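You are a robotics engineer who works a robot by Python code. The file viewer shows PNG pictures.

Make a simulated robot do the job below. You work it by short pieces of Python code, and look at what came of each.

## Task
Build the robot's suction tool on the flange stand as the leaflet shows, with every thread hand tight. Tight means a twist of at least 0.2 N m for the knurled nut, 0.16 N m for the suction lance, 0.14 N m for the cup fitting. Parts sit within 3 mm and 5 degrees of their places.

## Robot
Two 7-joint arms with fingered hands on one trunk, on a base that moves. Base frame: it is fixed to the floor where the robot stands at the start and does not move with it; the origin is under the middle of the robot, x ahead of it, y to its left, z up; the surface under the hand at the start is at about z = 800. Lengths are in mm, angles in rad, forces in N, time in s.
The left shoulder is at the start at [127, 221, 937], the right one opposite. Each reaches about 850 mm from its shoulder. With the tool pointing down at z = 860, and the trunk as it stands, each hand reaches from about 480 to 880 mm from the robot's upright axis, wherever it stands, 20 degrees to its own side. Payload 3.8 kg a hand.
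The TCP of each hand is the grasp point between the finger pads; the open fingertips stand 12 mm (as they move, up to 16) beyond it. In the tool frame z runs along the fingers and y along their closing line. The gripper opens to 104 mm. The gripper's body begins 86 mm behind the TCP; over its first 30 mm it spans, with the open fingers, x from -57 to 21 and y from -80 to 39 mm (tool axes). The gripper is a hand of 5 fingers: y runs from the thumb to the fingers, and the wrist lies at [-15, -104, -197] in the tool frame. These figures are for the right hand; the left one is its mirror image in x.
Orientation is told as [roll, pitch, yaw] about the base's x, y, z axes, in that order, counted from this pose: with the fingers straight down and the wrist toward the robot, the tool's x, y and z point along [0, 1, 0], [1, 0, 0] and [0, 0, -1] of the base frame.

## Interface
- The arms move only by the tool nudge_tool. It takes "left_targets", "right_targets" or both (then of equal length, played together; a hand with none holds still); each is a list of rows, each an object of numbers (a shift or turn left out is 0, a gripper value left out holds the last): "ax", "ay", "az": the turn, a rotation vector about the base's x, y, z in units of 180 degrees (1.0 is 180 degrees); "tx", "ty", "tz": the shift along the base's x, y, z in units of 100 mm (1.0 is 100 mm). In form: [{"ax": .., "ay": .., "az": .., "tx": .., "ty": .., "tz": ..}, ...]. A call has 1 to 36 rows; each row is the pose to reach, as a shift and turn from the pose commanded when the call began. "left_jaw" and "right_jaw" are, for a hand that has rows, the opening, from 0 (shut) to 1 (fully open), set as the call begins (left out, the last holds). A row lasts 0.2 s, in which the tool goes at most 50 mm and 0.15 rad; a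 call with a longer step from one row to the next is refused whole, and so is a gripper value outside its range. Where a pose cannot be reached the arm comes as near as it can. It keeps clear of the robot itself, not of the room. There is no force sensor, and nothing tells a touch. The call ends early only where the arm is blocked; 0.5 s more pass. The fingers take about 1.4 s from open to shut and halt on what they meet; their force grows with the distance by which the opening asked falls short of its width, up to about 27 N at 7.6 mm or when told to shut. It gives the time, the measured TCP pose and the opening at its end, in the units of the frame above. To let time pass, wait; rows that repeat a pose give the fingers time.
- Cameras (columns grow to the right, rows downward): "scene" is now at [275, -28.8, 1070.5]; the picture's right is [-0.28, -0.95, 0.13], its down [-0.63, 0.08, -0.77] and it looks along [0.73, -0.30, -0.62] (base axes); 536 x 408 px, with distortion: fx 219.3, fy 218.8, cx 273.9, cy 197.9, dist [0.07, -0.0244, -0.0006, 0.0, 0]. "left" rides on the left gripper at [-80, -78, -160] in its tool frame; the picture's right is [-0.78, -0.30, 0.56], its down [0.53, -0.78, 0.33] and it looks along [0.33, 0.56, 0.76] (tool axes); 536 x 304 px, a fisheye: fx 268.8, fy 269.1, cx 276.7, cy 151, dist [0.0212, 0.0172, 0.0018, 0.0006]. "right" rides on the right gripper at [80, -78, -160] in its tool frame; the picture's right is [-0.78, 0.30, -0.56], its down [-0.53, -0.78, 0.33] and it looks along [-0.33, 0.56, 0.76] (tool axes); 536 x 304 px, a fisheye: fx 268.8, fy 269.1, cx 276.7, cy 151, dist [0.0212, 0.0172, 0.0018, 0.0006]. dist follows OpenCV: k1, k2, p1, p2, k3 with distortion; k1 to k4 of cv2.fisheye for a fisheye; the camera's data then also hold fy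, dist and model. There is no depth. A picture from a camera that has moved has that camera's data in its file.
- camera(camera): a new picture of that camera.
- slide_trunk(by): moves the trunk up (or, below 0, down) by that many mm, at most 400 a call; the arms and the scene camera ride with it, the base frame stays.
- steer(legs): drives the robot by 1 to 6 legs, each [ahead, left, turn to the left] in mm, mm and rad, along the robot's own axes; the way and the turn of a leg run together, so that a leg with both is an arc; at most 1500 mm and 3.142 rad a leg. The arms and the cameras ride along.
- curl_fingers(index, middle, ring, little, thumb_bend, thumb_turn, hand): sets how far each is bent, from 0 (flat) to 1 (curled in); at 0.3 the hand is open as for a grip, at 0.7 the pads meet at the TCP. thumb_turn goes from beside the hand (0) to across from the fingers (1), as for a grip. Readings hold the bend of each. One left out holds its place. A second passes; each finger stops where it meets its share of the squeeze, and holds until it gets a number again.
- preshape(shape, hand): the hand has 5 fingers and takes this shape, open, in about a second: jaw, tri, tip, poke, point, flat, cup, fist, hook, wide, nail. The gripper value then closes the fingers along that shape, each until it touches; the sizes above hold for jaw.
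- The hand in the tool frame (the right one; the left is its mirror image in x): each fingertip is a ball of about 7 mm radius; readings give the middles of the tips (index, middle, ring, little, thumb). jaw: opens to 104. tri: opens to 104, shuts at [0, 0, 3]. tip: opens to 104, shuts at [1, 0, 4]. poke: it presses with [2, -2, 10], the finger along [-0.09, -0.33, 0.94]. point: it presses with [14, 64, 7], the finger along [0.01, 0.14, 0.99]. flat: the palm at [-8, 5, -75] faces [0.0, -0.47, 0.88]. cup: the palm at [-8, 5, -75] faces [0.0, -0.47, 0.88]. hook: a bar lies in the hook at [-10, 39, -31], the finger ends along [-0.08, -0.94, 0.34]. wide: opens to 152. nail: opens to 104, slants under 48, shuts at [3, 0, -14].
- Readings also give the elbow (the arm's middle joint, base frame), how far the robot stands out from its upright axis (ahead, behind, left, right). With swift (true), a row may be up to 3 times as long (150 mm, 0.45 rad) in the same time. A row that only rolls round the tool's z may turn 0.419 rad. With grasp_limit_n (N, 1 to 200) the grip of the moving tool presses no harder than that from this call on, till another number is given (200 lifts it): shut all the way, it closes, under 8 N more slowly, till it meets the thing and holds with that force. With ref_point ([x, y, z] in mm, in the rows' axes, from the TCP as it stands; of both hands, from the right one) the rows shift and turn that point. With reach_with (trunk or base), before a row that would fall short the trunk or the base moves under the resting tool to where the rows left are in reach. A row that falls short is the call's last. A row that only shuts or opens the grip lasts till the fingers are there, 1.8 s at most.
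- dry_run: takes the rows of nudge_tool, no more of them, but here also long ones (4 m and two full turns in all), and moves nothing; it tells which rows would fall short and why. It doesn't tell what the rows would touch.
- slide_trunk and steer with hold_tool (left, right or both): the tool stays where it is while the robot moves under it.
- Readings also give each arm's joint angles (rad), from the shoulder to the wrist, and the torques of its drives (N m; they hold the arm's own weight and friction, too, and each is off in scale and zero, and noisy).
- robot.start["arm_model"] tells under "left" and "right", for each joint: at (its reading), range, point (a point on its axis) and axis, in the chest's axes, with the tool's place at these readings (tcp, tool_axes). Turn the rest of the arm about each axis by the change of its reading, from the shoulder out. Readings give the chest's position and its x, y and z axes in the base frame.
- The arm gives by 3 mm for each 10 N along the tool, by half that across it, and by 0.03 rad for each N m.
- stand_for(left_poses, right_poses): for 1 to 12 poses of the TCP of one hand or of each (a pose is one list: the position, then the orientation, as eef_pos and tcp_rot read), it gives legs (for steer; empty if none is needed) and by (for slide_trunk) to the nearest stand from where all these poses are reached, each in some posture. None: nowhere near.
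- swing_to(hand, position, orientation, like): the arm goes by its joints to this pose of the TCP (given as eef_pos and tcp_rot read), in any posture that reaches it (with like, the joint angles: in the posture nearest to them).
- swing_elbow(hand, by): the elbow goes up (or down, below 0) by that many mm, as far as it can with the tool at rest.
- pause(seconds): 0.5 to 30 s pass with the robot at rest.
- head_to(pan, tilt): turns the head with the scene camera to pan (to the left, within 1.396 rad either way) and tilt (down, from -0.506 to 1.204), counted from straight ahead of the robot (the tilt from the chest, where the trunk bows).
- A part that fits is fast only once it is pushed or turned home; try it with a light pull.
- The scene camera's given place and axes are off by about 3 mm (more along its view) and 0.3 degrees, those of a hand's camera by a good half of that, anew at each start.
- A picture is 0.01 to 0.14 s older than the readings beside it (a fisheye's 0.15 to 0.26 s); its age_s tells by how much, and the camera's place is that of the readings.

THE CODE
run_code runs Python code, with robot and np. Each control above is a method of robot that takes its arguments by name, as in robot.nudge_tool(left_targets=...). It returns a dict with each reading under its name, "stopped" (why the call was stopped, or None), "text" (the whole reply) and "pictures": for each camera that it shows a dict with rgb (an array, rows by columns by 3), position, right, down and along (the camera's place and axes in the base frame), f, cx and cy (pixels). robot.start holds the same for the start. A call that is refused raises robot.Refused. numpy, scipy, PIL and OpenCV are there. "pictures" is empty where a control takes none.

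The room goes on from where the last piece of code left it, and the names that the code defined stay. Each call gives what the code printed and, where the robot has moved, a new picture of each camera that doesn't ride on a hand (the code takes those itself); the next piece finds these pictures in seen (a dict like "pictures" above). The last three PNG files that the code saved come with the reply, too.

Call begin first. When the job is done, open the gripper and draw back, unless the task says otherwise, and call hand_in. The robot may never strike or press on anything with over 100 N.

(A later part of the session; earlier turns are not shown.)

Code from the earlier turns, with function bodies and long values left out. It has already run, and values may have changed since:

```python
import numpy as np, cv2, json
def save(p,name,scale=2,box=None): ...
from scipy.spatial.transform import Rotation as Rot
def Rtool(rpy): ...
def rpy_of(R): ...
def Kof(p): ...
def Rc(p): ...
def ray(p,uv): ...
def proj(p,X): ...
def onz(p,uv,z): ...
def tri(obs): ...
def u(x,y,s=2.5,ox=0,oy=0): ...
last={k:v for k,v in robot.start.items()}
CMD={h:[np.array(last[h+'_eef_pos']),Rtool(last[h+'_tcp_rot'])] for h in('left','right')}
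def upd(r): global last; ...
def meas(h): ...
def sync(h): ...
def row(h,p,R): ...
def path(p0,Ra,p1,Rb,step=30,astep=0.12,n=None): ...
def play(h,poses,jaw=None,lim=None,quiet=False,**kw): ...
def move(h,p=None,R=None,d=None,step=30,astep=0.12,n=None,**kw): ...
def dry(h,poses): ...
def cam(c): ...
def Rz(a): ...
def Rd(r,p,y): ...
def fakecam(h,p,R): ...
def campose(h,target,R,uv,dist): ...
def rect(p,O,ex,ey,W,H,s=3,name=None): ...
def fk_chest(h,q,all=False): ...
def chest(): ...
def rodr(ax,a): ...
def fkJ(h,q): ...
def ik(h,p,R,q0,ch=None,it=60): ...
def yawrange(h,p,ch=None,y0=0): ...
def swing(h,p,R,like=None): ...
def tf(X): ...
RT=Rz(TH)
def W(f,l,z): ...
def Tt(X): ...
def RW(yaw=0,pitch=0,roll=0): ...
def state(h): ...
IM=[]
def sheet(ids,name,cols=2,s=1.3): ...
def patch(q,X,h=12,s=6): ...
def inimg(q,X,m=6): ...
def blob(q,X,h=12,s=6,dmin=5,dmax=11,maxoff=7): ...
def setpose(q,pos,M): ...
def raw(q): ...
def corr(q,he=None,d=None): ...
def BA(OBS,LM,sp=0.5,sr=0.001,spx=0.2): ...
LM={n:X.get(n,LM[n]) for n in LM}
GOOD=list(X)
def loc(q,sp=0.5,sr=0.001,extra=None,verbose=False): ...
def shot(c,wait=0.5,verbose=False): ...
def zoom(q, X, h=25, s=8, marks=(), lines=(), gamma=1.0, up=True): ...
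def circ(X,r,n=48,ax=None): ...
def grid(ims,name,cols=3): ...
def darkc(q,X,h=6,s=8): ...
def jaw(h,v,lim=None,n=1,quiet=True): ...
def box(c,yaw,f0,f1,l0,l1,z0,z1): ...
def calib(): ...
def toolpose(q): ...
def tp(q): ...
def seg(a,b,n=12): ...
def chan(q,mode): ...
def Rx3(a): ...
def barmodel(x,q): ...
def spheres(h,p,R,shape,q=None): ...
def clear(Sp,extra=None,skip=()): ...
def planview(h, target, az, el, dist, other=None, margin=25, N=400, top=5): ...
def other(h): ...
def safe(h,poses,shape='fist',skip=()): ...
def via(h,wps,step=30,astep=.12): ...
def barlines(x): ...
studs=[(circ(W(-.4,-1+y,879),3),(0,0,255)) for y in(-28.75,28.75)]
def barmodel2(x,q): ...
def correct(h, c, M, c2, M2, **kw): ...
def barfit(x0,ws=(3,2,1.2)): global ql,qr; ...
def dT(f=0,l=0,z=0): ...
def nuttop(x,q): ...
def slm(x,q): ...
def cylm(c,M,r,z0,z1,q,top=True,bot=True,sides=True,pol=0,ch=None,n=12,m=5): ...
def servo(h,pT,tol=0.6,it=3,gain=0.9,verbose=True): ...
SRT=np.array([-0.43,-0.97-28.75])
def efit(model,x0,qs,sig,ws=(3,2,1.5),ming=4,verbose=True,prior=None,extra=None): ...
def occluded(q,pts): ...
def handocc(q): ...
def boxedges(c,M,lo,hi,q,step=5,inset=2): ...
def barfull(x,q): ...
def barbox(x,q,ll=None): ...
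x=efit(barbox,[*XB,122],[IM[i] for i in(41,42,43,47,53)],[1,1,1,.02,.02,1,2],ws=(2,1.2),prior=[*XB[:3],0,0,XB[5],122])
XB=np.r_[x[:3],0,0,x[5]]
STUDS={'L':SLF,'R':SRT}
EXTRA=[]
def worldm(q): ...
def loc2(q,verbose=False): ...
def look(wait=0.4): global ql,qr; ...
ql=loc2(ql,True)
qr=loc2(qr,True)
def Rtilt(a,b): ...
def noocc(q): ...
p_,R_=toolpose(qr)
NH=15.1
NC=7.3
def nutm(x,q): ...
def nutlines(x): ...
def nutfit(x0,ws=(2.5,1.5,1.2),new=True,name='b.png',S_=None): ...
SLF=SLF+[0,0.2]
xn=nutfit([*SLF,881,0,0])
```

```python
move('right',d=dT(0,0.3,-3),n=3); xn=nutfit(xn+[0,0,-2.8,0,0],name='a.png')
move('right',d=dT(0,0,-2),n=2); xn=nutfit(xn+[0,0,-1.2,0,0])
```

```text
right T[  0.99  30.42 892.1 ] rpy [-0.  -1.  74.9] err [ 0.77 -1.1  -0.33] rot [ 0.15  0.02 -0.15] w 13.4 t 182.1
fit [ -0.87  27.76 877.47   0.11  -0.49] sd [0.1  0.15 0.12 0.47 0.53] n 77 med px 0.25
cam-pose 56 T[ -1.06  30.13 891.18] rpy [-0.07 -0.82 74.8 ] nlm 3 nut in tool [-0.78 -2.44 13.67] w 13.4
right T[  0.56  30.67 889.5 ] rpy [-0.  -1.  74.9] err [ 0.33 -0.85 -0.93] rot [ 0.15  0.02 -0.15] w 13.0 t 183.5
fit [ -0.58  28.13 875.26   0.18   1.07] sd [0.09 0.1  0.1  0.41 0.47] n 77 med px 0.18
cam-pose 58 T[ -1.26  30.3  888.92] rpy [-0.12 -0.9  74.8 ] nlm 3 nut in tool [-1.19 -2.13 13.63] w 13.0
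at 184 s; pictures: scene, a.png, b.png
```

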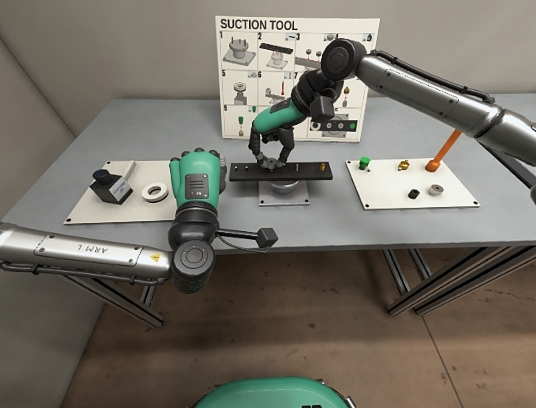

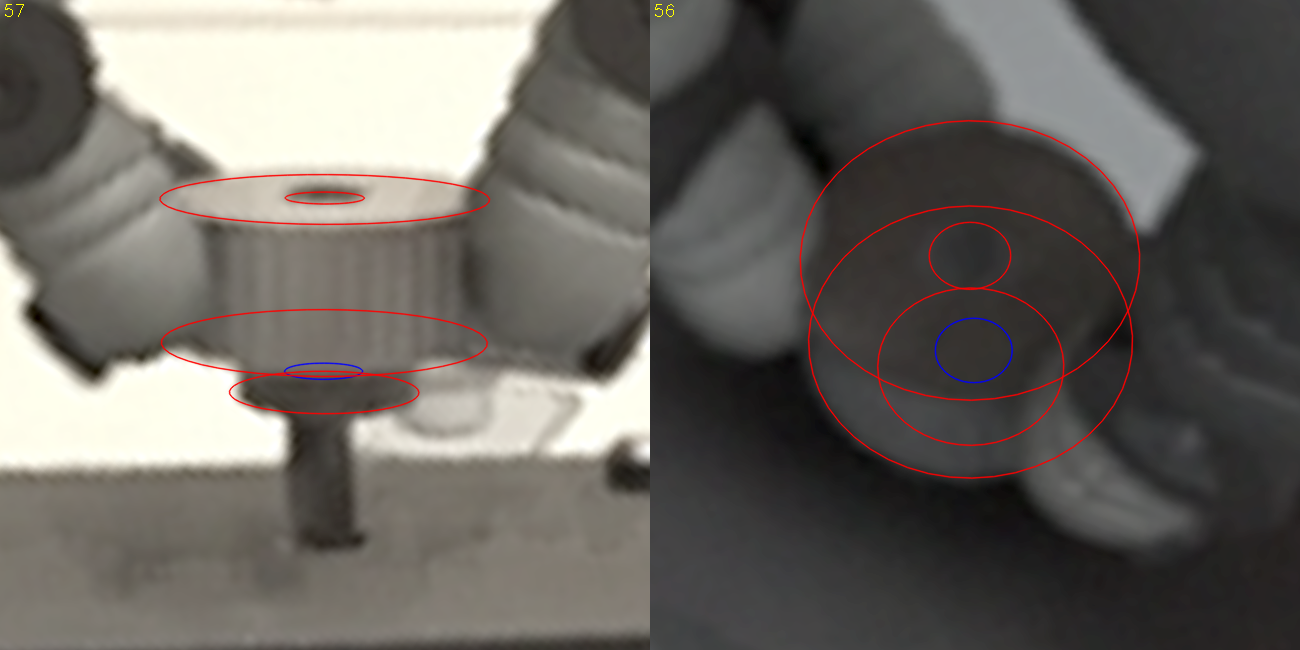

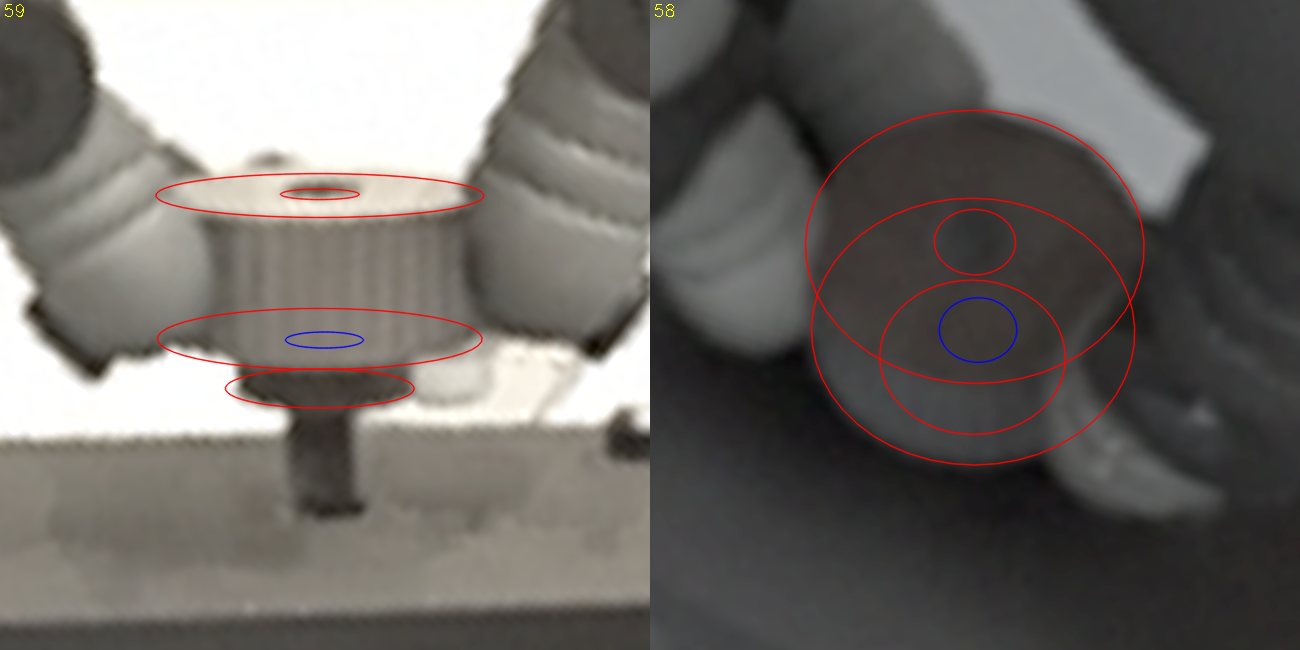

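```python
NC=6.6
for k in range(4):
    z0=xn[2]
    move('right',d=dT(0,0,-2),n=2,quiet=True); xn=nutfit(np.r_[SLF,xn[2]-1.2,0,0]); print('cmd z',CMD['right'][0][2],last['right_joint torques'])
    if z0-xn[2]<0.9: break
```

```text
Traceback (most recent call last):
  File "code49", line 5, in <module>
    move('right',d=dT(0,0,-2),n=2,quiet=True); xn=nutfit(np.r_[SLF,xn[2]-1.2,0,0]); print('cmd z',CMD['right'][0][2],last['right_joint torques'])
                                                  ~~~~~~^^^^^^^^^^^^^^^^^^^^^^^^^^
  File "code46", line 15, in nutfit
    x=efit(nutm,x0,[noocc(ql),noocc(qr)],[2,2,2,2,2],ws=ws)
  File "code44", line 27, in efit
    s=least_squares(f,x,loss='cauchy',f_scale=1.5); x=s.x
  File "code44", line 24, in f
    uv=proj(q,np.vstack([m[0] for m in model(x,q)])); r.append((((uv-mm[0])*mm[1]).sum(1))[mm[2]]/.3)
                                                                  ~~^~~~~~
ValueError: operands could not be broadcast together with shapes (66,2) (46,2)
at 185 s; pictures: scene
```

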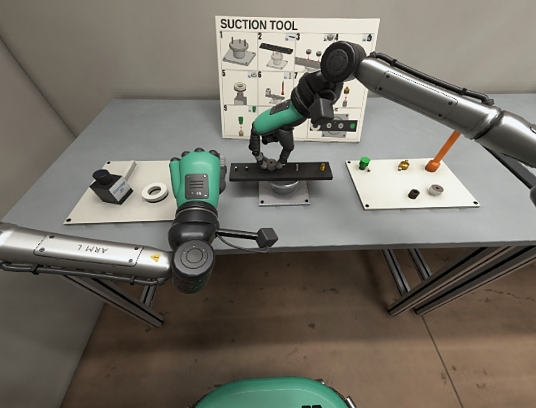

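```python
def nutm(x,q):
    c=W(*x[:3]); M=Rtilt(x[3],x[4]); T=lambda p:c+p@M.T
    if q['cam']=='left':
        cut=lambda L:[(p_[3:-3],a,b) for p_,a,b in L]
        out=cut(cylm(c,M,12.5,4,NH,q,top=False,sides=False,n=20)+cylm(c,M,12.5,NH,NH,q,top=False,sides=False,n=20))+cylm(c,M,NC,0,3.5,q,top=False,m=3)
    else: out=[(T(circ([0,0,NH],12.4,36)),0,None),(T(circ([0,0,NH],3.05,16)),0,None)]+cylm(c,M,12.5,4,NH,q,top=False,sides=False)
    return out
z0=xn[2]; xn=nutfit(np.r_[SLF,xn[2]-1.2,0,0],new=False); print('cmd z',CMD['right'][0][2],last['right_joint torques'])
for k in range(3):
    if z0-xn[2]<0.9: break
    z0=xn[2]
    move('right',d=dT(0,0,-2),n=2,quiet=True); xn=nutfit(np.r_[SLF,xn[2]-1.2,0,0]); print('cmd z',CMD['right'][0][2],last['right_joint torques'])
```

```text
fit [ -0.91  28.23 872.73  -1.27   0.22] sd [0.1  0.1  0.11 0.4  0.48] n 75 med px 0.22
cam-pose 60 T[ -1.85  30.54 886.37] rpy [-0.09 -0.88 74.78] nlm 3 nut in tool [-1.49 -2.19 13.61] w 13.9
cmd z 888.4348262416996 [10.7, 0.56, 9.81, 1.73, 0.32, 0.48, 0.02]
fit [ -0.55  28.18 872.11  -0.93   0.32] sd [0.1  0.11 0.12 0.42 0.54] n 78 med px 0.27
cam-pose 62 T[ -1.62  30.51 885.85] rpy [-0.08 -0.9  74.78] nlm 3 nut in tool [-1.62 -2.18 13.72] w 13.9
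cmd z 886.4348262416996 [10.7, 0.23, 9.8, 1.86, 0.28, 0.5, 0.01]
at 186 s; pictures: scene, b.png
```

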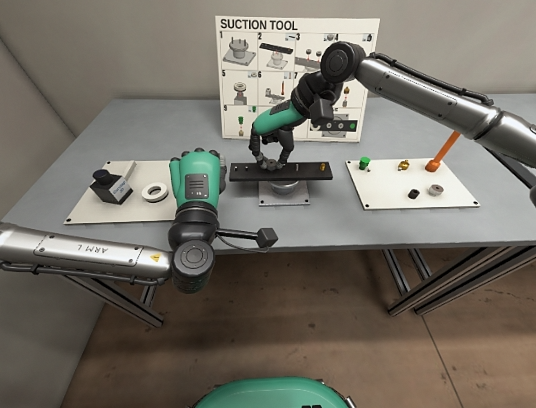

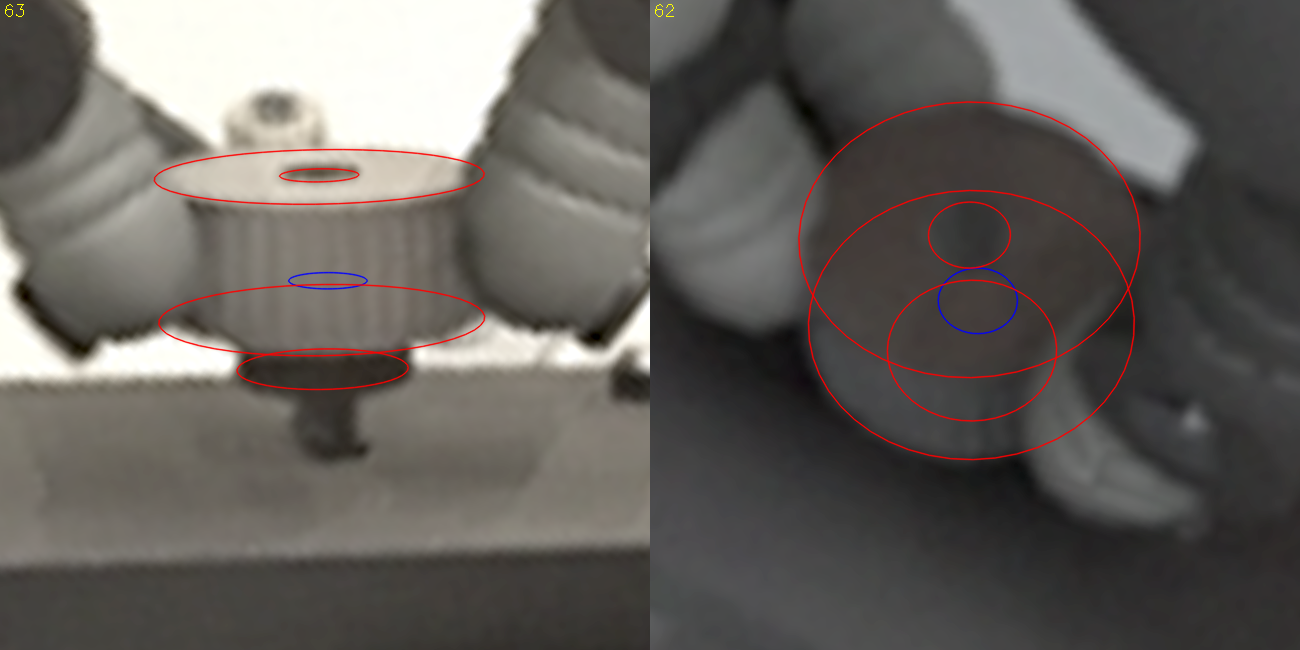

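```python
for k in range(3):
    z0=xn[2]
    move('right',d=dT(0,0,-1.8),n=2,quiet=True); xn=nutfit(np.r_[SLF,xn[2]-1.2,0,0]); print('cmd z',CMD['right'][0][2],last['right_joint torques'],last['right_fingertips'])
    if toolpose(qr)[0][2]-CMD['right'][0][2]>1.2: break
```

```text
fit [ -0.9   28.42 869.69  -1.05   2.77] sd [0.11 0.12 0.1  0.49 0.5 ] n 90 med px 0.27
cam-pose 64 T[ -1.75  30.84 883.75] rpy [-0.06 -0.85 74.79] nlm 2 nut in tool [-1.44 -2.32 14.03] w 13.6
cmd z 884.6348262416997 [10.98, 0.33, 10.31, 0.69, 0.09, 0.61, -0.08] [[7.2, 12.0, 5.5], [-8.9, 12.9, 3.9], [-24.6, -4.0, -64.7], [-37.0, -5.0, -71.1], [0.5, -18.5, 2.3]]
fit [ -0.56  28.14 869.47  -1.56   3.24] sd [0.12 0.11 0.12 0.54 0.6 ] n 90 med px 0.33
cam-pose 66 T[ -1.81  30.9  883.34] rpy [-0.09 -0.89 74.78] nlm 2 nut in tool [-1.91 -2.56 13.84] w 14.2
cmd z 882.8348262416997 [9.85, 0.14, 8.28, 0.88, 0.04, 0.34, -0.06] [[7.4, 12.5, 3.5], [-8.9, 12.9, 3.9], [-24.6, -4.0, -64.7], [-37.0, -5.0, -71.1], [0.5, -18.5, 2.3]]
fit [ -0.66  28.11 869.68  -1.83   1.98] sd [0.11 0.1  0.11 0.44 0.54] n 92 med px 0.28
cam-pose 68 T[ -1.99  30.96 882.88] rpy [-0.24 -1.01 74.78] nlm 2 nut in tool [-1.98 -2.63 13.17] w 14.2
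cmd z 881.0348262416998 [8.94, 0.41, 6.85, 0.64, -0.1, 0.09, -0.11] [[7.4, 12.5, 3.5], [-8.9, 12.9, 3.9], [-24.6, -4.0, -64.7], [-37.0, -5.0, -71.1], [-0.3, -19.3, 2.8]]
at 190 s; pictures: scene, b.png
```

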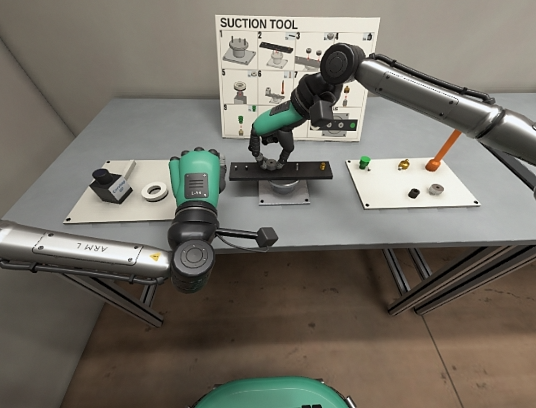

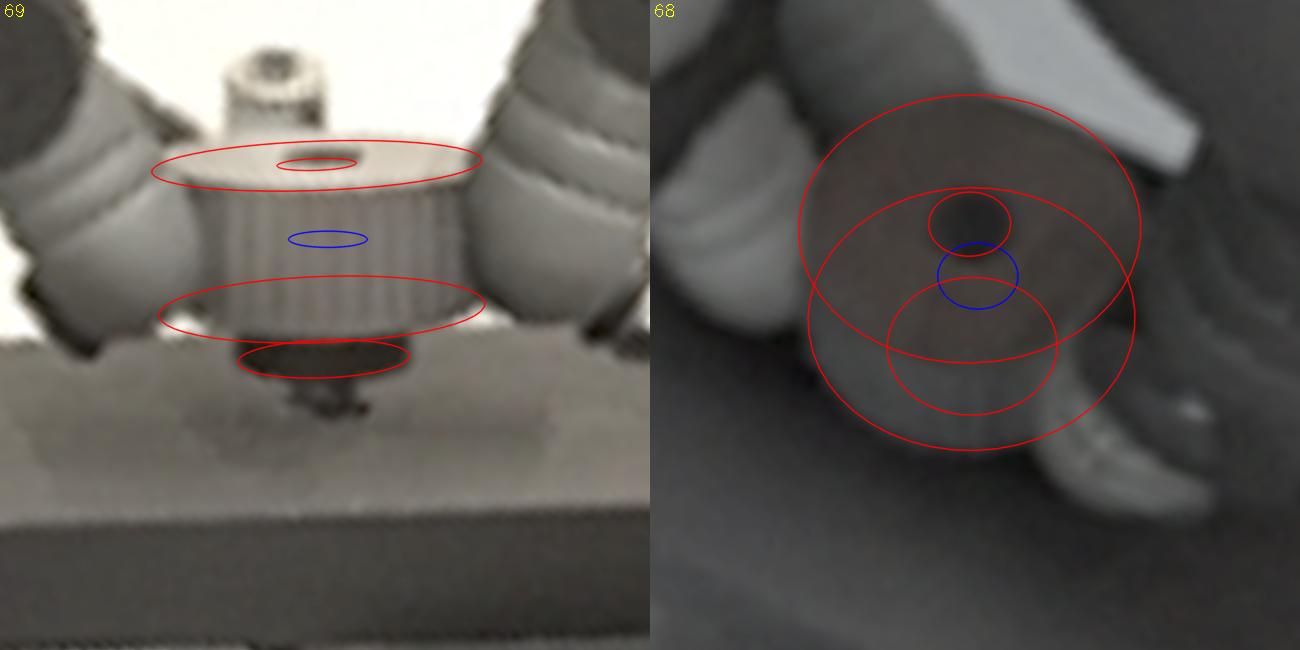

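```python
BIAS={'right':dT(1.0,0.6,0),'left':dT(0.9,-0.3,0)}
def yawof(R): return np.degrees(np.arctan2(*(RT.T@R[:,1])[[1,0]]))
def turnposes(h,axis,off,ang,dz=0,step=8.3,z=None):
    # rotate about the vertical through axis; off: where the axis lies in the tool frame
    p0,Ra=CMD[h]; n=max(1,int(np.ceil(abs(ang)/step))); out=[]
    ideal=lambda R: np.r_[(np.array(axis)+BIAS[h]-R@np.array(off,float))[:2],0]
    e0=np.r_[p0[:2],0]-ideal(Ra)
    for k in range(1,n+1):
        R=Rz(ang*k/n)@Ra; out.append((ideal(R)+e0*max(0,1-k/4)+[0,0,p0[2]+dz*k/n],R))
    return out
AXL=W(*SLF,0)
ps=turnposes('right',AXL,[-1.5,-2.3,8],-175,dz=-0.3); safe('right',ps,'tri',skip=('bar','stand')); print(dry('right',ps)[:200])
```

```text
clear [54, 59, 60, 60, 60, 56, 46, 39, 35, 34, 36, 41, 46, 42, 39, 37, 37, 36, 36, 37, 40, 39] ikerr 0 q [ 2.04 -0.12 -1.98  0.9   1.73 -1.98  2.64]
every row is in reach
right fingertips at the last pose, as now bent (base frame): [[715.0, -168.0, 876.0], [700.0, -159.0, 876.0], [696.0, -135.0, 945.0], [687.0, -128.0, 951.0], [726.0, -136.0, 877.
at 190 s; pictures: scene
```

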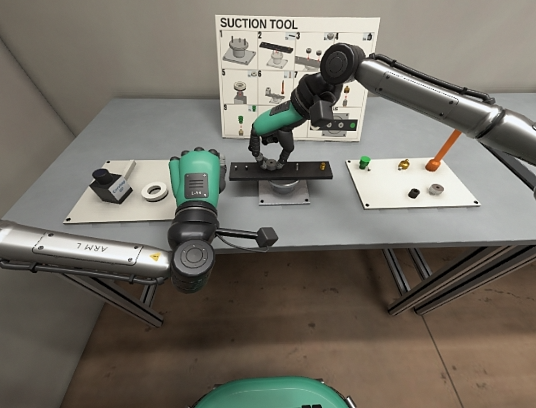

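```python
ps=turnposes('right',AXL,[-1.5,-2.3,8],-140,dz=-0.3)
play('right',ps); print(last['right_joint angles'],last['right_joint torques'],last['right_fingertips'])
look(); print(tp(qr))
def nutview(name='b.png',X=None):
    grid([zoom(q,X if X is not None else W(*AXS,874),27,12,gamma=.7) for q in(ql,qr)],name,2)
AXS=SLF; nutview()
```

```text
right T[  1.81  27.4  882.5 ] rpy [ -0.1  -0.9 -64.8] err [-1.05  0.15  1.77] rot [0.01 0.06 0.17] w 13.4 t 193.8
[1.937, 0.115, -1.712, 1.347, 1.239, -1.932, 2.272] [9.07, 1.48, 5.75, -2.11, -0.42, -0.27, -0.01] [[9.8, 10.8, 3.9], [-8.9, 13.1, 3.8], [-24.6, -4.0, -64.7], [-37.0, -5.0, -71.1], [-0.3, -19.3, 2.8]]
cam-pose 70 T[  2.28  26.53 882.77] rpy [ -0.19  -0.8  -64.91] nlm 4
at 194 s; pictures: scene, b.png
```

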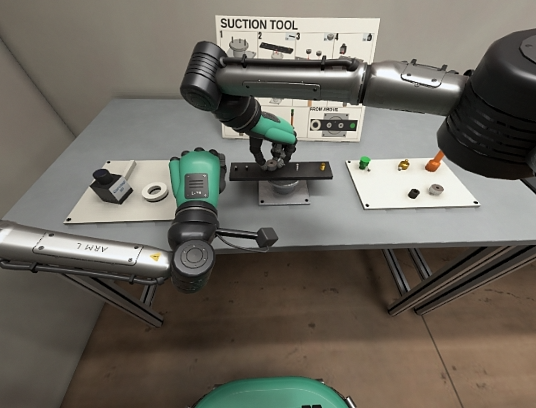

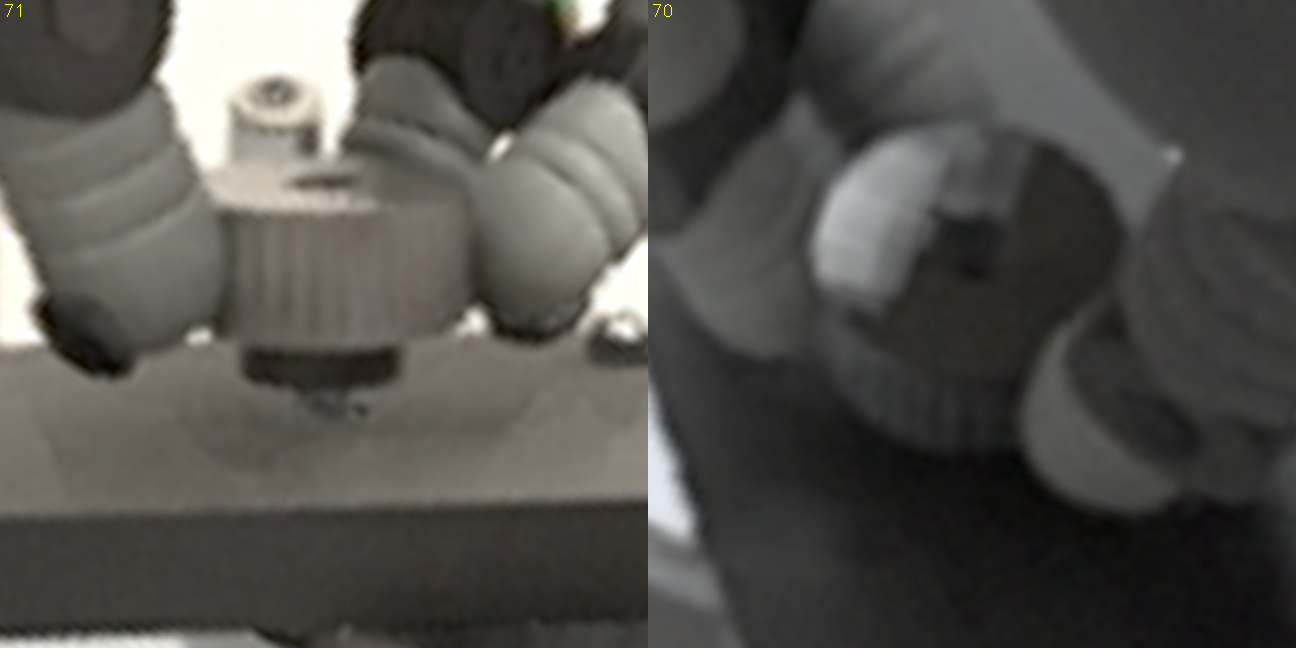

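```python
def nutz(z0,S_,q=None):
    q=q or ql
    m=lambda x,q: nutm(np.r_[S_[0],x[0],x[1],x[2],0],q)
    x=efit(m,[S_[1],z0,0],[noocc(q)],[.5,2,.5],ws=(2,1.2),verbose=False); return x
print(nutz(869.3,SLF),nutz(869.3,SLF,IM[69]))
OFFN=[-1.3,-2.2,8]
def setyaw(h,axis,off,yaw,z,**kw):
    ang=(yaw-yawof(CMD[h][1])+180)%360-180 if kw.pop('short',False) else yaw-yawof(CMD[h][1])
    p0,Ra=CMD[h]; n=max(1,int(np.ceil(abs(ang)/8.2))); y0=yawof(Ra); out=[]
    dR=Rot.from_matrix(RW(y0).T@Ra).as_rotvec()
    for k in range(1,n+1):
        R=RW(y0+ang*k/n)@Rot.from_rotvec(dR*max(0,1-k/min(n,10))).as_matrix(); p=np.array(axis)+BIAS[h]-R@np.array(off,float); p[2]=p0[2]+(z-p0[2])*min(1,k/min(n,4)); out.append((p,R))
    return out
move('right',d=[0,0,1.5],n=1,quiet=True); jaw('right',0.38,n=3); print(last['right_grip_width'],last['right_fingertips'])
ps=setyaw('right',AXL,OFFN,110,883.2); safe('right',ps,'tri',skip=('bar','stand')); print(dry('right',ps)[:100])
play('right',ps); look(); print(tp(qr),last['right_joint angles']); print(nutz(869.3,SLF)); nutview()
```

```text
[ 28.23 869.96   0.27] [ 28.07 870.3    0.11]
40.1 [[9.0, 26.7, 3.6], [-9.5, 27.1, 4.3], [-24.7, -6.9, -56.1], [-36.4, -8.3, -62.0], [-1.2, -27.7, 3.3]]
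clear [38, 39, 42, 46, 48, 42, 38, 38, 40, 45, 52, 62, 62, 62, 61, 56, 52, 47, 44, 41, 38, 37] ikerr 0 q [ 1.76  0.41 -1.47  1.16  2.1  -1.38 -1.22]
every row is in reach
right fingertips at the last pose, as now bent (base frame): [[706.0, -121.0, 
right T[ -2.19  29.2  882.  ] rpy [ -0.1  -0.3 110. ] err [-0.79 -1.   -1.2 ] rot [0.36 0.01 0.03] w 40.1 t 201.4
cam-pose 72 T[ -3.46  28.62 882.39] rpy [ -0.1   -0.03 109.83] nlm 2 [1.745, 0.419, -1.442, 1.176, 2.08, -1.395, -1.204]
[ 28.   869.97   0.01]
at 202 s; pictures: scene, b.png
```

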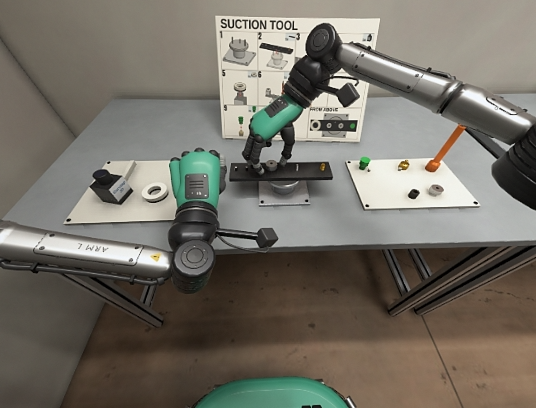

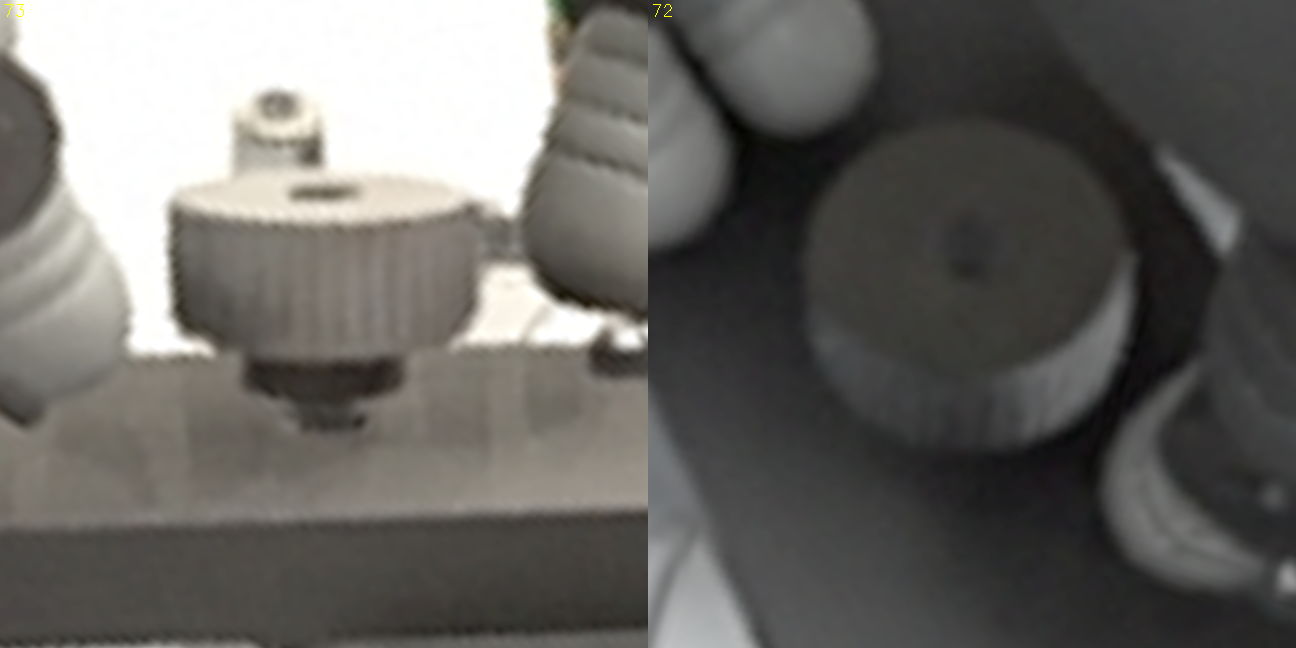

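```python
def stroke(ax,off,z,y0=110,y1=-65,dz=-0.5,lim=20,op=0.38,h='right',back=True,zb=None):
    move(h,p=np.r_[CMD[h][0][:2],z],n=1,quiet=True) if abs(CMD[h][0][2]-z)>.3 else None
    jaw(h,0,lim=lim,n=2); t0=np.array(last[h+'_joint torques']); f0=np.array(last[h+'_fingertips'])[[0,1,4]]
    r=play(h,turnposes(h,ax,off,y1-yawof(CMD[h][1]),dz=dz),quiet=True)
    print('  end:',state(h),'\n  tq',last[h+'_joint torques'],'tips',f0.ravel(),'->',np.array(last[h+'_fingertips'])[[0,1,4]].ravel())
    if r['stopped']: raise Exception('stopped')
    if back:
        jaw(h,op,n=2); r=play(h,setyaw(h,ax,off,y0,z+dz if zb is None else zb),quiet=True)
        if r['stopped']: raise Exception('stopped')
zn=869.97
for k in range(4):
    stroke(AXL,OFFN,zn+13.2)
    ql=loc2(shot('left')); x=nutz(zn-.4,SLF); zn=x[1]; print(k,x)
qr=loc2(shot('right',0)); print(tp(qr)); nutview()
```

```text
end: right T[  3.21  28.2  883.  ] rpy [  0.5  -0.2 -64.9] err [0.53 1.06 0.3 ] rot [ 0.04 -0.49  0.05] w 14.6 t 208.7 
  tq [11.09, 2.3, 6.47, -2.89, -0.64, -0.97, 0.04] tips [  9.1  13.3   4.2  -9.3  15.1   2.7  -0.1 -19.2   2.9] -> [  9.2  10.8   3.8  -8.3  13.6   4.5  -1.7 -19.4   2.5]
0 [ 28.21 869.45   0.09]
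  end: right T[  1.03  27.18 882.2 ] rpy [  0.6  -0.1 -64.8] err [-1.65  0.05  0.03] rot [ 0.14 -0.57  0.22] w 15.8 t 222.3 
  tq [11.23, 2.63, 6.46, -4.28, -0.99, -0.89, 0.07] tips [  8.8  13.9   4.2  -7.9  15.3   4.    1.1 -19.    2. ] -> [  8.4  11.5   2.3  -9.5  12.8   3.9  -1.6 -19.6   2.6]
1 [ 28.18 869.01   0.04]
  end: right T[  0.1   28.64 880.8 ] rpy [ -0.1   0.2 -64.8] err [-2.58  1.5  -0.85] rot [0.13 0.12 0.22] w 13.0 t 235.7 
  tq [11.73, 2.81, 5.92, -5.54, -1.29, -0.45, 0.21] tips [  8.9  13.9   4.5  -7.9  16.1   4.3   0.2 -17.2   2.7] -> [ 10.6  11.8   4.5  -7.3  14.1   3.   -0.8 -18.1   3. ]
2 [ 28.49 868.58   0.22]
  end: right T[  2.69  28.41 881.7 ] rpy [  0.1  -0.1 -64.6] err [0.01 1.28 0.49] rot [-0.03 -0.08  0.4 ] w 15.2 t 249.3 
  tq [9.98, 2.97, 5.74, -2.79, -0.32, -1.13, -0.06] tips [  8.4  12.8   3.7 -10.   15.9   3.2   0.2 -18.2   2.7] -> [  9.   10.3   2.9 -10.   15.9   3.2   0.6 -19.3   3. ]
3 [ 28.29 868.05   0.03]
cam-pose 78 T[ -2.78  27.63 879.93] rpy [ -0.07   0.27 110.  ] nlm 3
at 257 s; pictures: scene, b.png
```

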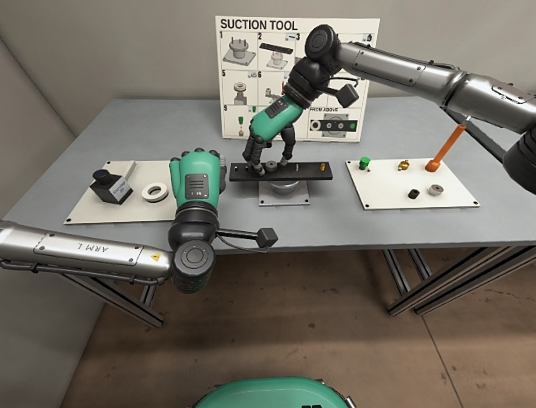

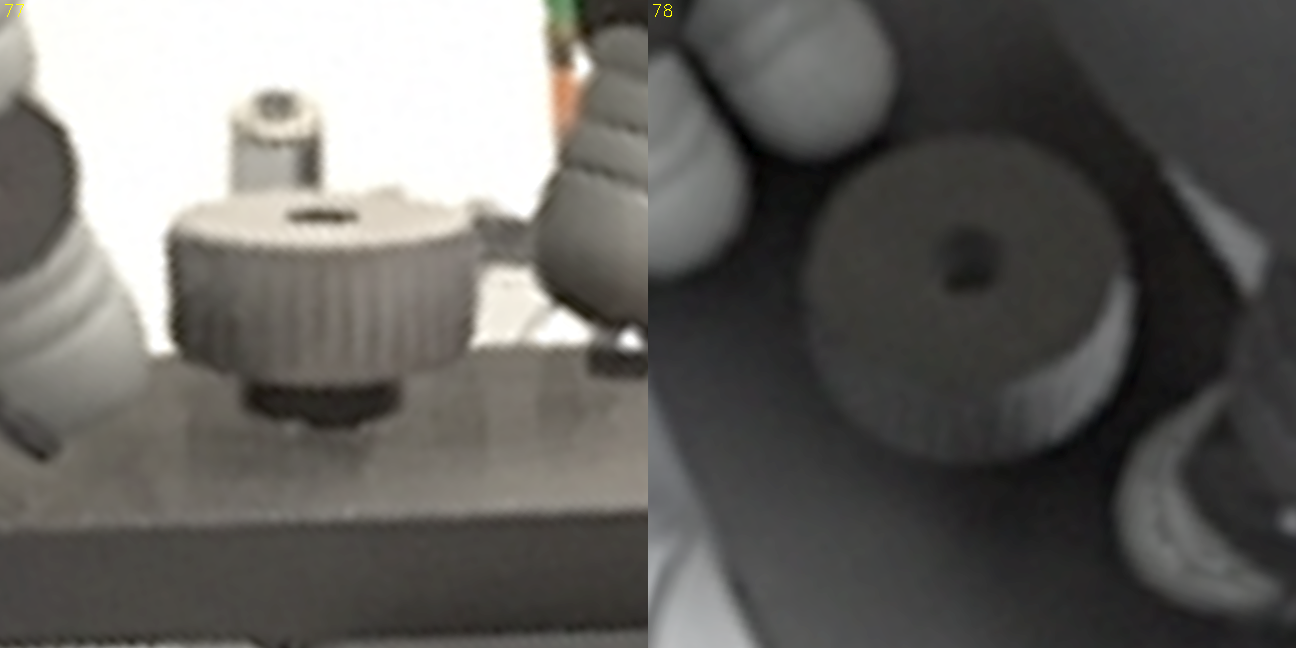

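```python
def wrench(h,dtau,q=None,pt=(0,0,5)):
    q=np.array(last[h+'_joint angles'] if q is None else q); cp,cR=chest(); p,R,J,_=fkJ(h,q)
    Jv=RT.T@cR@J[:3]/1000; Jw=RT.T@cR@J[3:]/300; A=np.vstack([Jv,Jw]).T
    sd=np.array([.5,.5,.4,.4,.15,.15,.04]); pr=np.array([15,15,15,.3,.3,1])
    w=np.linalg.lstsq(np.vstack([A/sd[:,None],np.diag(1/pr)]),np.r_[np.array(dtau)/sd,np.zeros(6)],rcond=None)[0]
    return w
def tq(h,n=3):
    T=[]
    for k in range(n): cam(h); T.append(last[h+'_joint torques'])
    return np.mean(T,0)
def stroke(ax,off,z,y0=110,y1=-65,dz=-0.5,lim=20,op=0.38,h='right',back=True,zb=None,step=8.3):
    move(h,p=np.r_[CMD[h][0][:2],z],n=1,quiet=True) if abs(CMD[h][0][2]-z)>.3 else None
    jaw(h,0,lim=lim,n=2); f0=np.array(last[h+'_fingertips'])[[0,1,4]]
    r=play(h,turnposes(h,ax,off,y1-yawof(CMD[h][1]),dz=dz,step=step),quiet=True)
    t1=tq(h,1); print('  end:',state(h),'\n  tips',f0.ravel(),'->',np.array(last[h+'_fingertips'])[[0,1,4]].ravel())
    if r['stopped']: raise Exception('stopped')
    if back:
        jaw(h,op,n=2); t2=tq(h,1); print('  dtau',t1-t2,'wrench',wrench(h,t1-t2))
        r=play(h,setyaw(h,ax,off,y0,z+dz if zb is None else zb),quiet=True)
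        if r['stopped']: raise Exception('stopped')
for k in range(4):
    stroke(AXL,OFFN,max(zn+13.5,881.2))
    ql=loc2(shot('left')); x=nutz(zn-.4,SLF); dz_=zn-x[1]; zn=x[1]; print(k,x,dz_)
    if dz_<.25: break
qr=loc2(shot('right',0)); print(tp(qr)); nutview()
```

```text
end: right T[  3.2   28.74 880.  ] rpy [  0.6   0.  -64.5] err [ 0.52  1.6  -0.78] rot [ 0.24 -0.52  0.51] w 17.0 t 264.0 
  tips [  9.3  14.3   4.5 -10.   14.7   2.8   1.3 -17.8   1.6] -> [  6.8  12.    2.8  -9.3  13.    3.1  -1.3 -19.1   2.5]
  dtau [ 0.08  1.9  -1.38 -2.39 -0.7  -0.35  0.23] wrench [ 4.94 -2.61 -0.68 -0.07  0.31 -0.33]
0 [ 28.2  867.59  -0.11] 0.46322109776349407
  end: right T[  1.75  27.81 880.8 ] rpy [  0.3  -0.1 -64.6] err [-0.93  0.67  0.25] rot [ 0.09 -0.34  0.4 ] w 16.2 t 277.6 
  tips [  8.8  13.8   4.3  -9.4  14.9   2.6   0.7 -18.2   2.9] -> [  7.2  11.9   2.8  -9.6  14.2   3.5  -2.6 -18.3   3.9]
  dtau [ 0.38  1.71 -1.75 -1.84 -0.73 -0.42  0.2 ] wrench [ 4.03 -3.02 -0.62 -0.09  0.15 -0.22]
1 [ 28.09 867.07  -0.07] 0.5194202569006166
  end: right T[  3.74  28.74 879.6 ] rpy [  0.2  -0.1 -64.8] err [ 1.06  1.61 -1.1 ] rot [-0.01 -0.26  0.17] w 17.5 t 291.5 
  tips [  9.2  14.2   4.6  -7.8  16.2   3.6   0.5 -18.6   0.9] -> [  8.4  11.1   2.8  -9.2  13.7   3.   -1.5 -19.7   1.8]
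  dtau [ 0.5   2.23 -1.63 -1.29 -0.6  -0.74  0.12] wrench [ 2.18 -4.36  0.33  0.02  0.08 -0.12]
2 [ 28.3  866.6   -0.07] 0.4658558892192559
  end: right T[  4.25  28.31 880.3 ] rpy [  0.6  -0.1 -64.7] err [ 1.57  1.17 -0.4 ] rot [ 0.19 -0.54  0.34] w 14.2 t 305.7 
  tips [  8.5  14.2   5.1 -10.4  13.6   4.5  -0.6 -17.8   3. ] -> [  8.   10.9   2.6  -8.6  14.3   4.8  -3.6 -18.7   3. ]
  dtau [ 1.44  2.89 -1.17 -1.83 -0.67 -0.59  0.23] wrench [ 3.09 -4.25  1.88  0.21  0.18 -0.21]
3 [ 28.29 866.35   0.06] 0.24918092692632854
cam-pose 83 T[ -2.64  28.83 879.58] rpy [ -0.19  -0.1  109.9 ] nlm 3
at 313 s; pictures: scene, b.png
```

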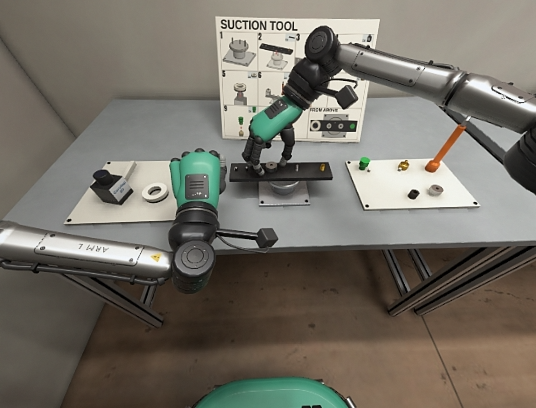

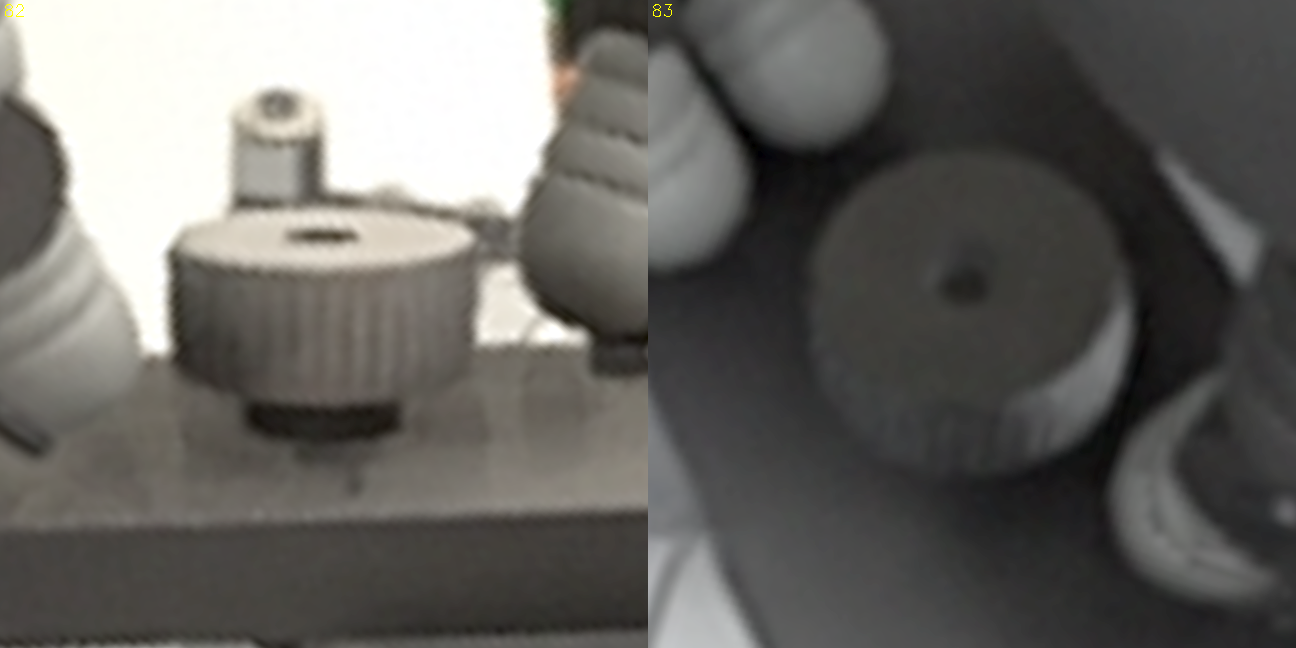

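```python
OFFN=[-0.8,-1.5,8]
for k in range(2):
    stroke(AXL,OFFN,881.2,dz=-0.2)
    ql=loc2(shot('left')); x=nutz(zn-.2,SLF); dz_=zn-x[1]; zn=x[1]; print(k,x,dz_)
qr=loc2(shot('right',0)); print(tp(qr)); nutview()
```

```text
end: right T[ -1.03  19.39 881.8 ] rpy [ -0.1  -0.6 -65.5] err [-2.96 -8.17  0.8 ] rot [-0.57 -0.14 -0.46] w 6.4 t 319.8 
  tips [  8.7  14.3   3.   -9.2  15.2   3.5  -0.3 -19.1   2.6] -> [  8.4   9.    3.8  -7.8   5.3   2.3 -10.8  -0.3  -3.6]
  dtau [ 0.08 -2.92  3.72 -1.55 -0.71  2.43  0.54] wrench [ 7.52 11.29 -0.51 -0.17  0.1  -0.41]
0 [ 27.81 866.26  -0.39] 0.09414342155901068
  end: right T[  5.68  18.61 878.3 ] rpy [  0.3  -0.9 -65.5] err [ 3.75 -8.95 -2.5 ] rot [-0.66 -0.62 -0.52] w 1.6 t 333.2 
  tips [  7.   15.    3.8  -9.7  15.4   4.8  -0.4 -18.    2.9] -> [  8.3   2.9   2.3 -13.    9.    4.7 -10.5   5.8  -4.2]
  dtau [ 1.49  7.64 -7.09 -3.67 -1.44 -3.39 -0.42] wrench [  3.67 -19.28   1.31   0.06   0.53   0.26]
1 [ 27.92 866.26  -0.3 ] -0.003343068561889595
cam-pose 86 T[ -1.71  28.08 880.44] rpy [ -0.08  -0.15 110.01] nlm 2
at 340 s; pictures: scene, b.png
```

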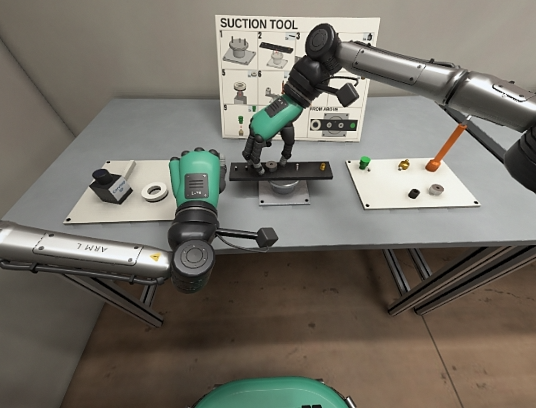

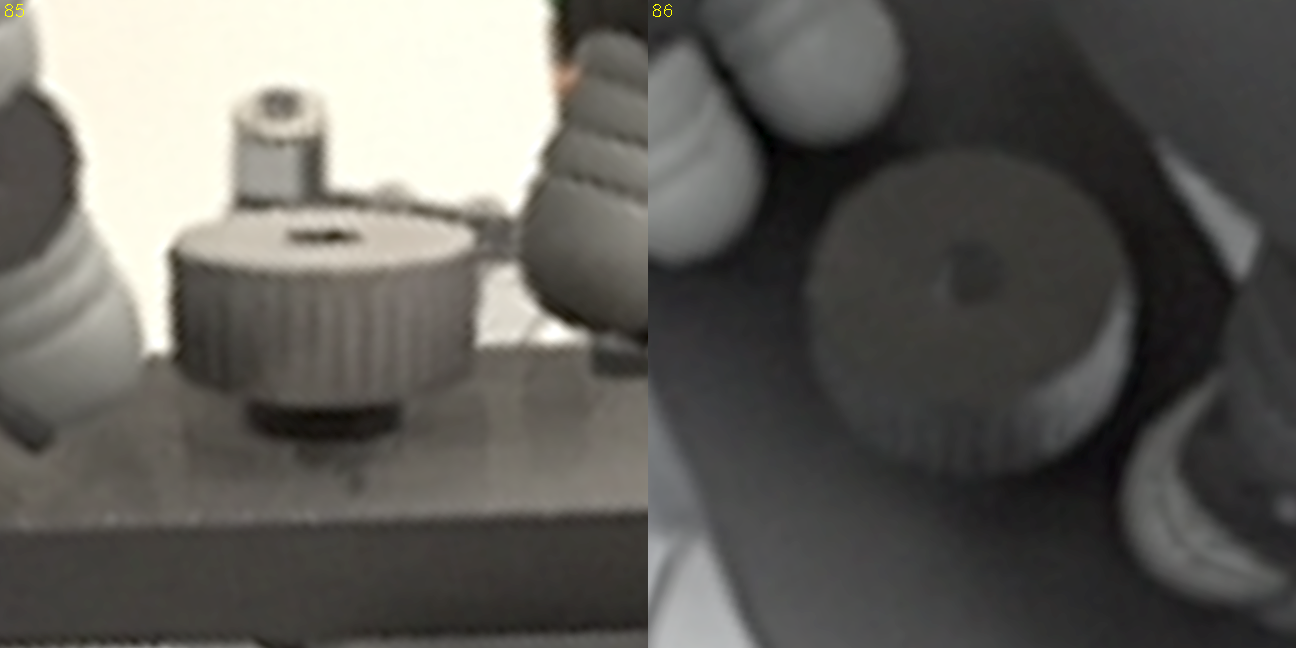

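```python
def twist_test(ax,off,z,y0,steps,da,lim=200,h='right',shots=True,op=0.38):
    play(h,setyaw(h,ax,off,y0,z),quiet=True)
    play(h,turnposes(h,ax,off,-3),quiet=True)
    t0=tq(h,2); jaw(h,0,lim=lim,n=3); out=[]
    for k in range(steps+1):
        if k: play(h,turnposes(h,ax,off,-da),quiet=True)
        t=tq(h,1); F=np.array(last[h+'_fingertips'])[[0,1,4]]
        w=wrench(h,t-t0); print(k*da,'dtau',t-t0,'F',w[:3],'Mz %.2f'%w[5],'tips',F.ravel())
        if shots: out.append(shot('left' if h=='right' else 'right',0.5 if k==0 else 0))
        if abs(F[2,0])>6: break
    return out
qs=twist_test(AXL,OFFN,881,85,9,4)
grid([zoom(q,W(*SLF,874),(27,16),8,gamma=.7) for q in qs],'a.png',3)
```

```text
0 dtau [ 0.57 -1.08  0.93  0.08  0.04  0.18  0.04] F [0.41 1.83 1.21] Mz -0.02 tips [ 10.4  13.8   4.5 -10.1  14.3   2.9   0.1 -17.1   2.4]
4 dtau [ 1.41 -1.43  1.82 -0.03  0.24  0.41  0.14] F [0.57 2.66 2.93] Mz -0.09 tips [ 10.4  13.8   4.5 -10.1  14.3   2.9  -1.4 -16.9   3.3]
8 dtau [ 1.08 -0.54  2.21 -0.94  0.08  0.75  0.12] F [2.6  2.23 2.62] Mz -0.07 tips [ 10.8  12.4   4.2 -10.1  14.3   2.9  -2.2 -16.6   3. ]
12 dtau [ 1.37 -1.36  2.07 -1.15 -0.03  0.75  0.16] F [3.27 3.44 2.42] Mz -0.13 tips [ 10.8  12.4   4.2 -10.2  14.9   3.4  -2.7 -17.2   3. ]
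16 dtau [ 0.76 -0.18  2.05 -2.17 -0.32  0.63  0.17] F [4.65 1.81 1.94] Mz -0.16 tips [  9.9  12.3   3.9 -10.2  14.9   3.4  -3.6 -17.    2.5]
20 dtau [ 0.53 -0.39  2.32 -3.39 -0.47  0.88  0.22] F [7.64 3.22 1.26] Mz -0.19 tips [  9.5  12.5   3.6 -10.2  14.9   3.4  -4.2 -16.9   2.6]
24 dtau [ 0.99 -0.34  2.15 -2.31 -0.4   0.89  0.4 ] F [5.32 3.52 1.56] Mz -0.53 tips [ 10.4  12.2   3.5 -10.2  14.9   3.4  -4.1 -16.8   2. ]
28 dtau [-1.28 -4.6   2.59  6.72  1.67  0.68  0.77] F [-11.58   9.05   1.15] Mz -0.76 tips [  5.6  17.1   4.2 -10.1   3.7   0.4   2.2 -15.3   2.3]
32 dtau [-0.7  -4.44  2.8   4.77  1.02  1.13  0.71] F [-6.59 10.14  0.44] Mz -0.80 tips [  8.3  16.8   4.9  -9.1   5.2   0.    1.2 -15.8   3.5]
36 dtau [-0.96 -4.77  2.68  4.17  0.91  1.04  0.74] F [-5.39 10.81 -0.47] Mz -0.88 tips [  8.3  16.8   4.9 -10.1   5.8   0.9   0.3 -15.1   2.8]
at 351 s; pictures: scene, a.png
```

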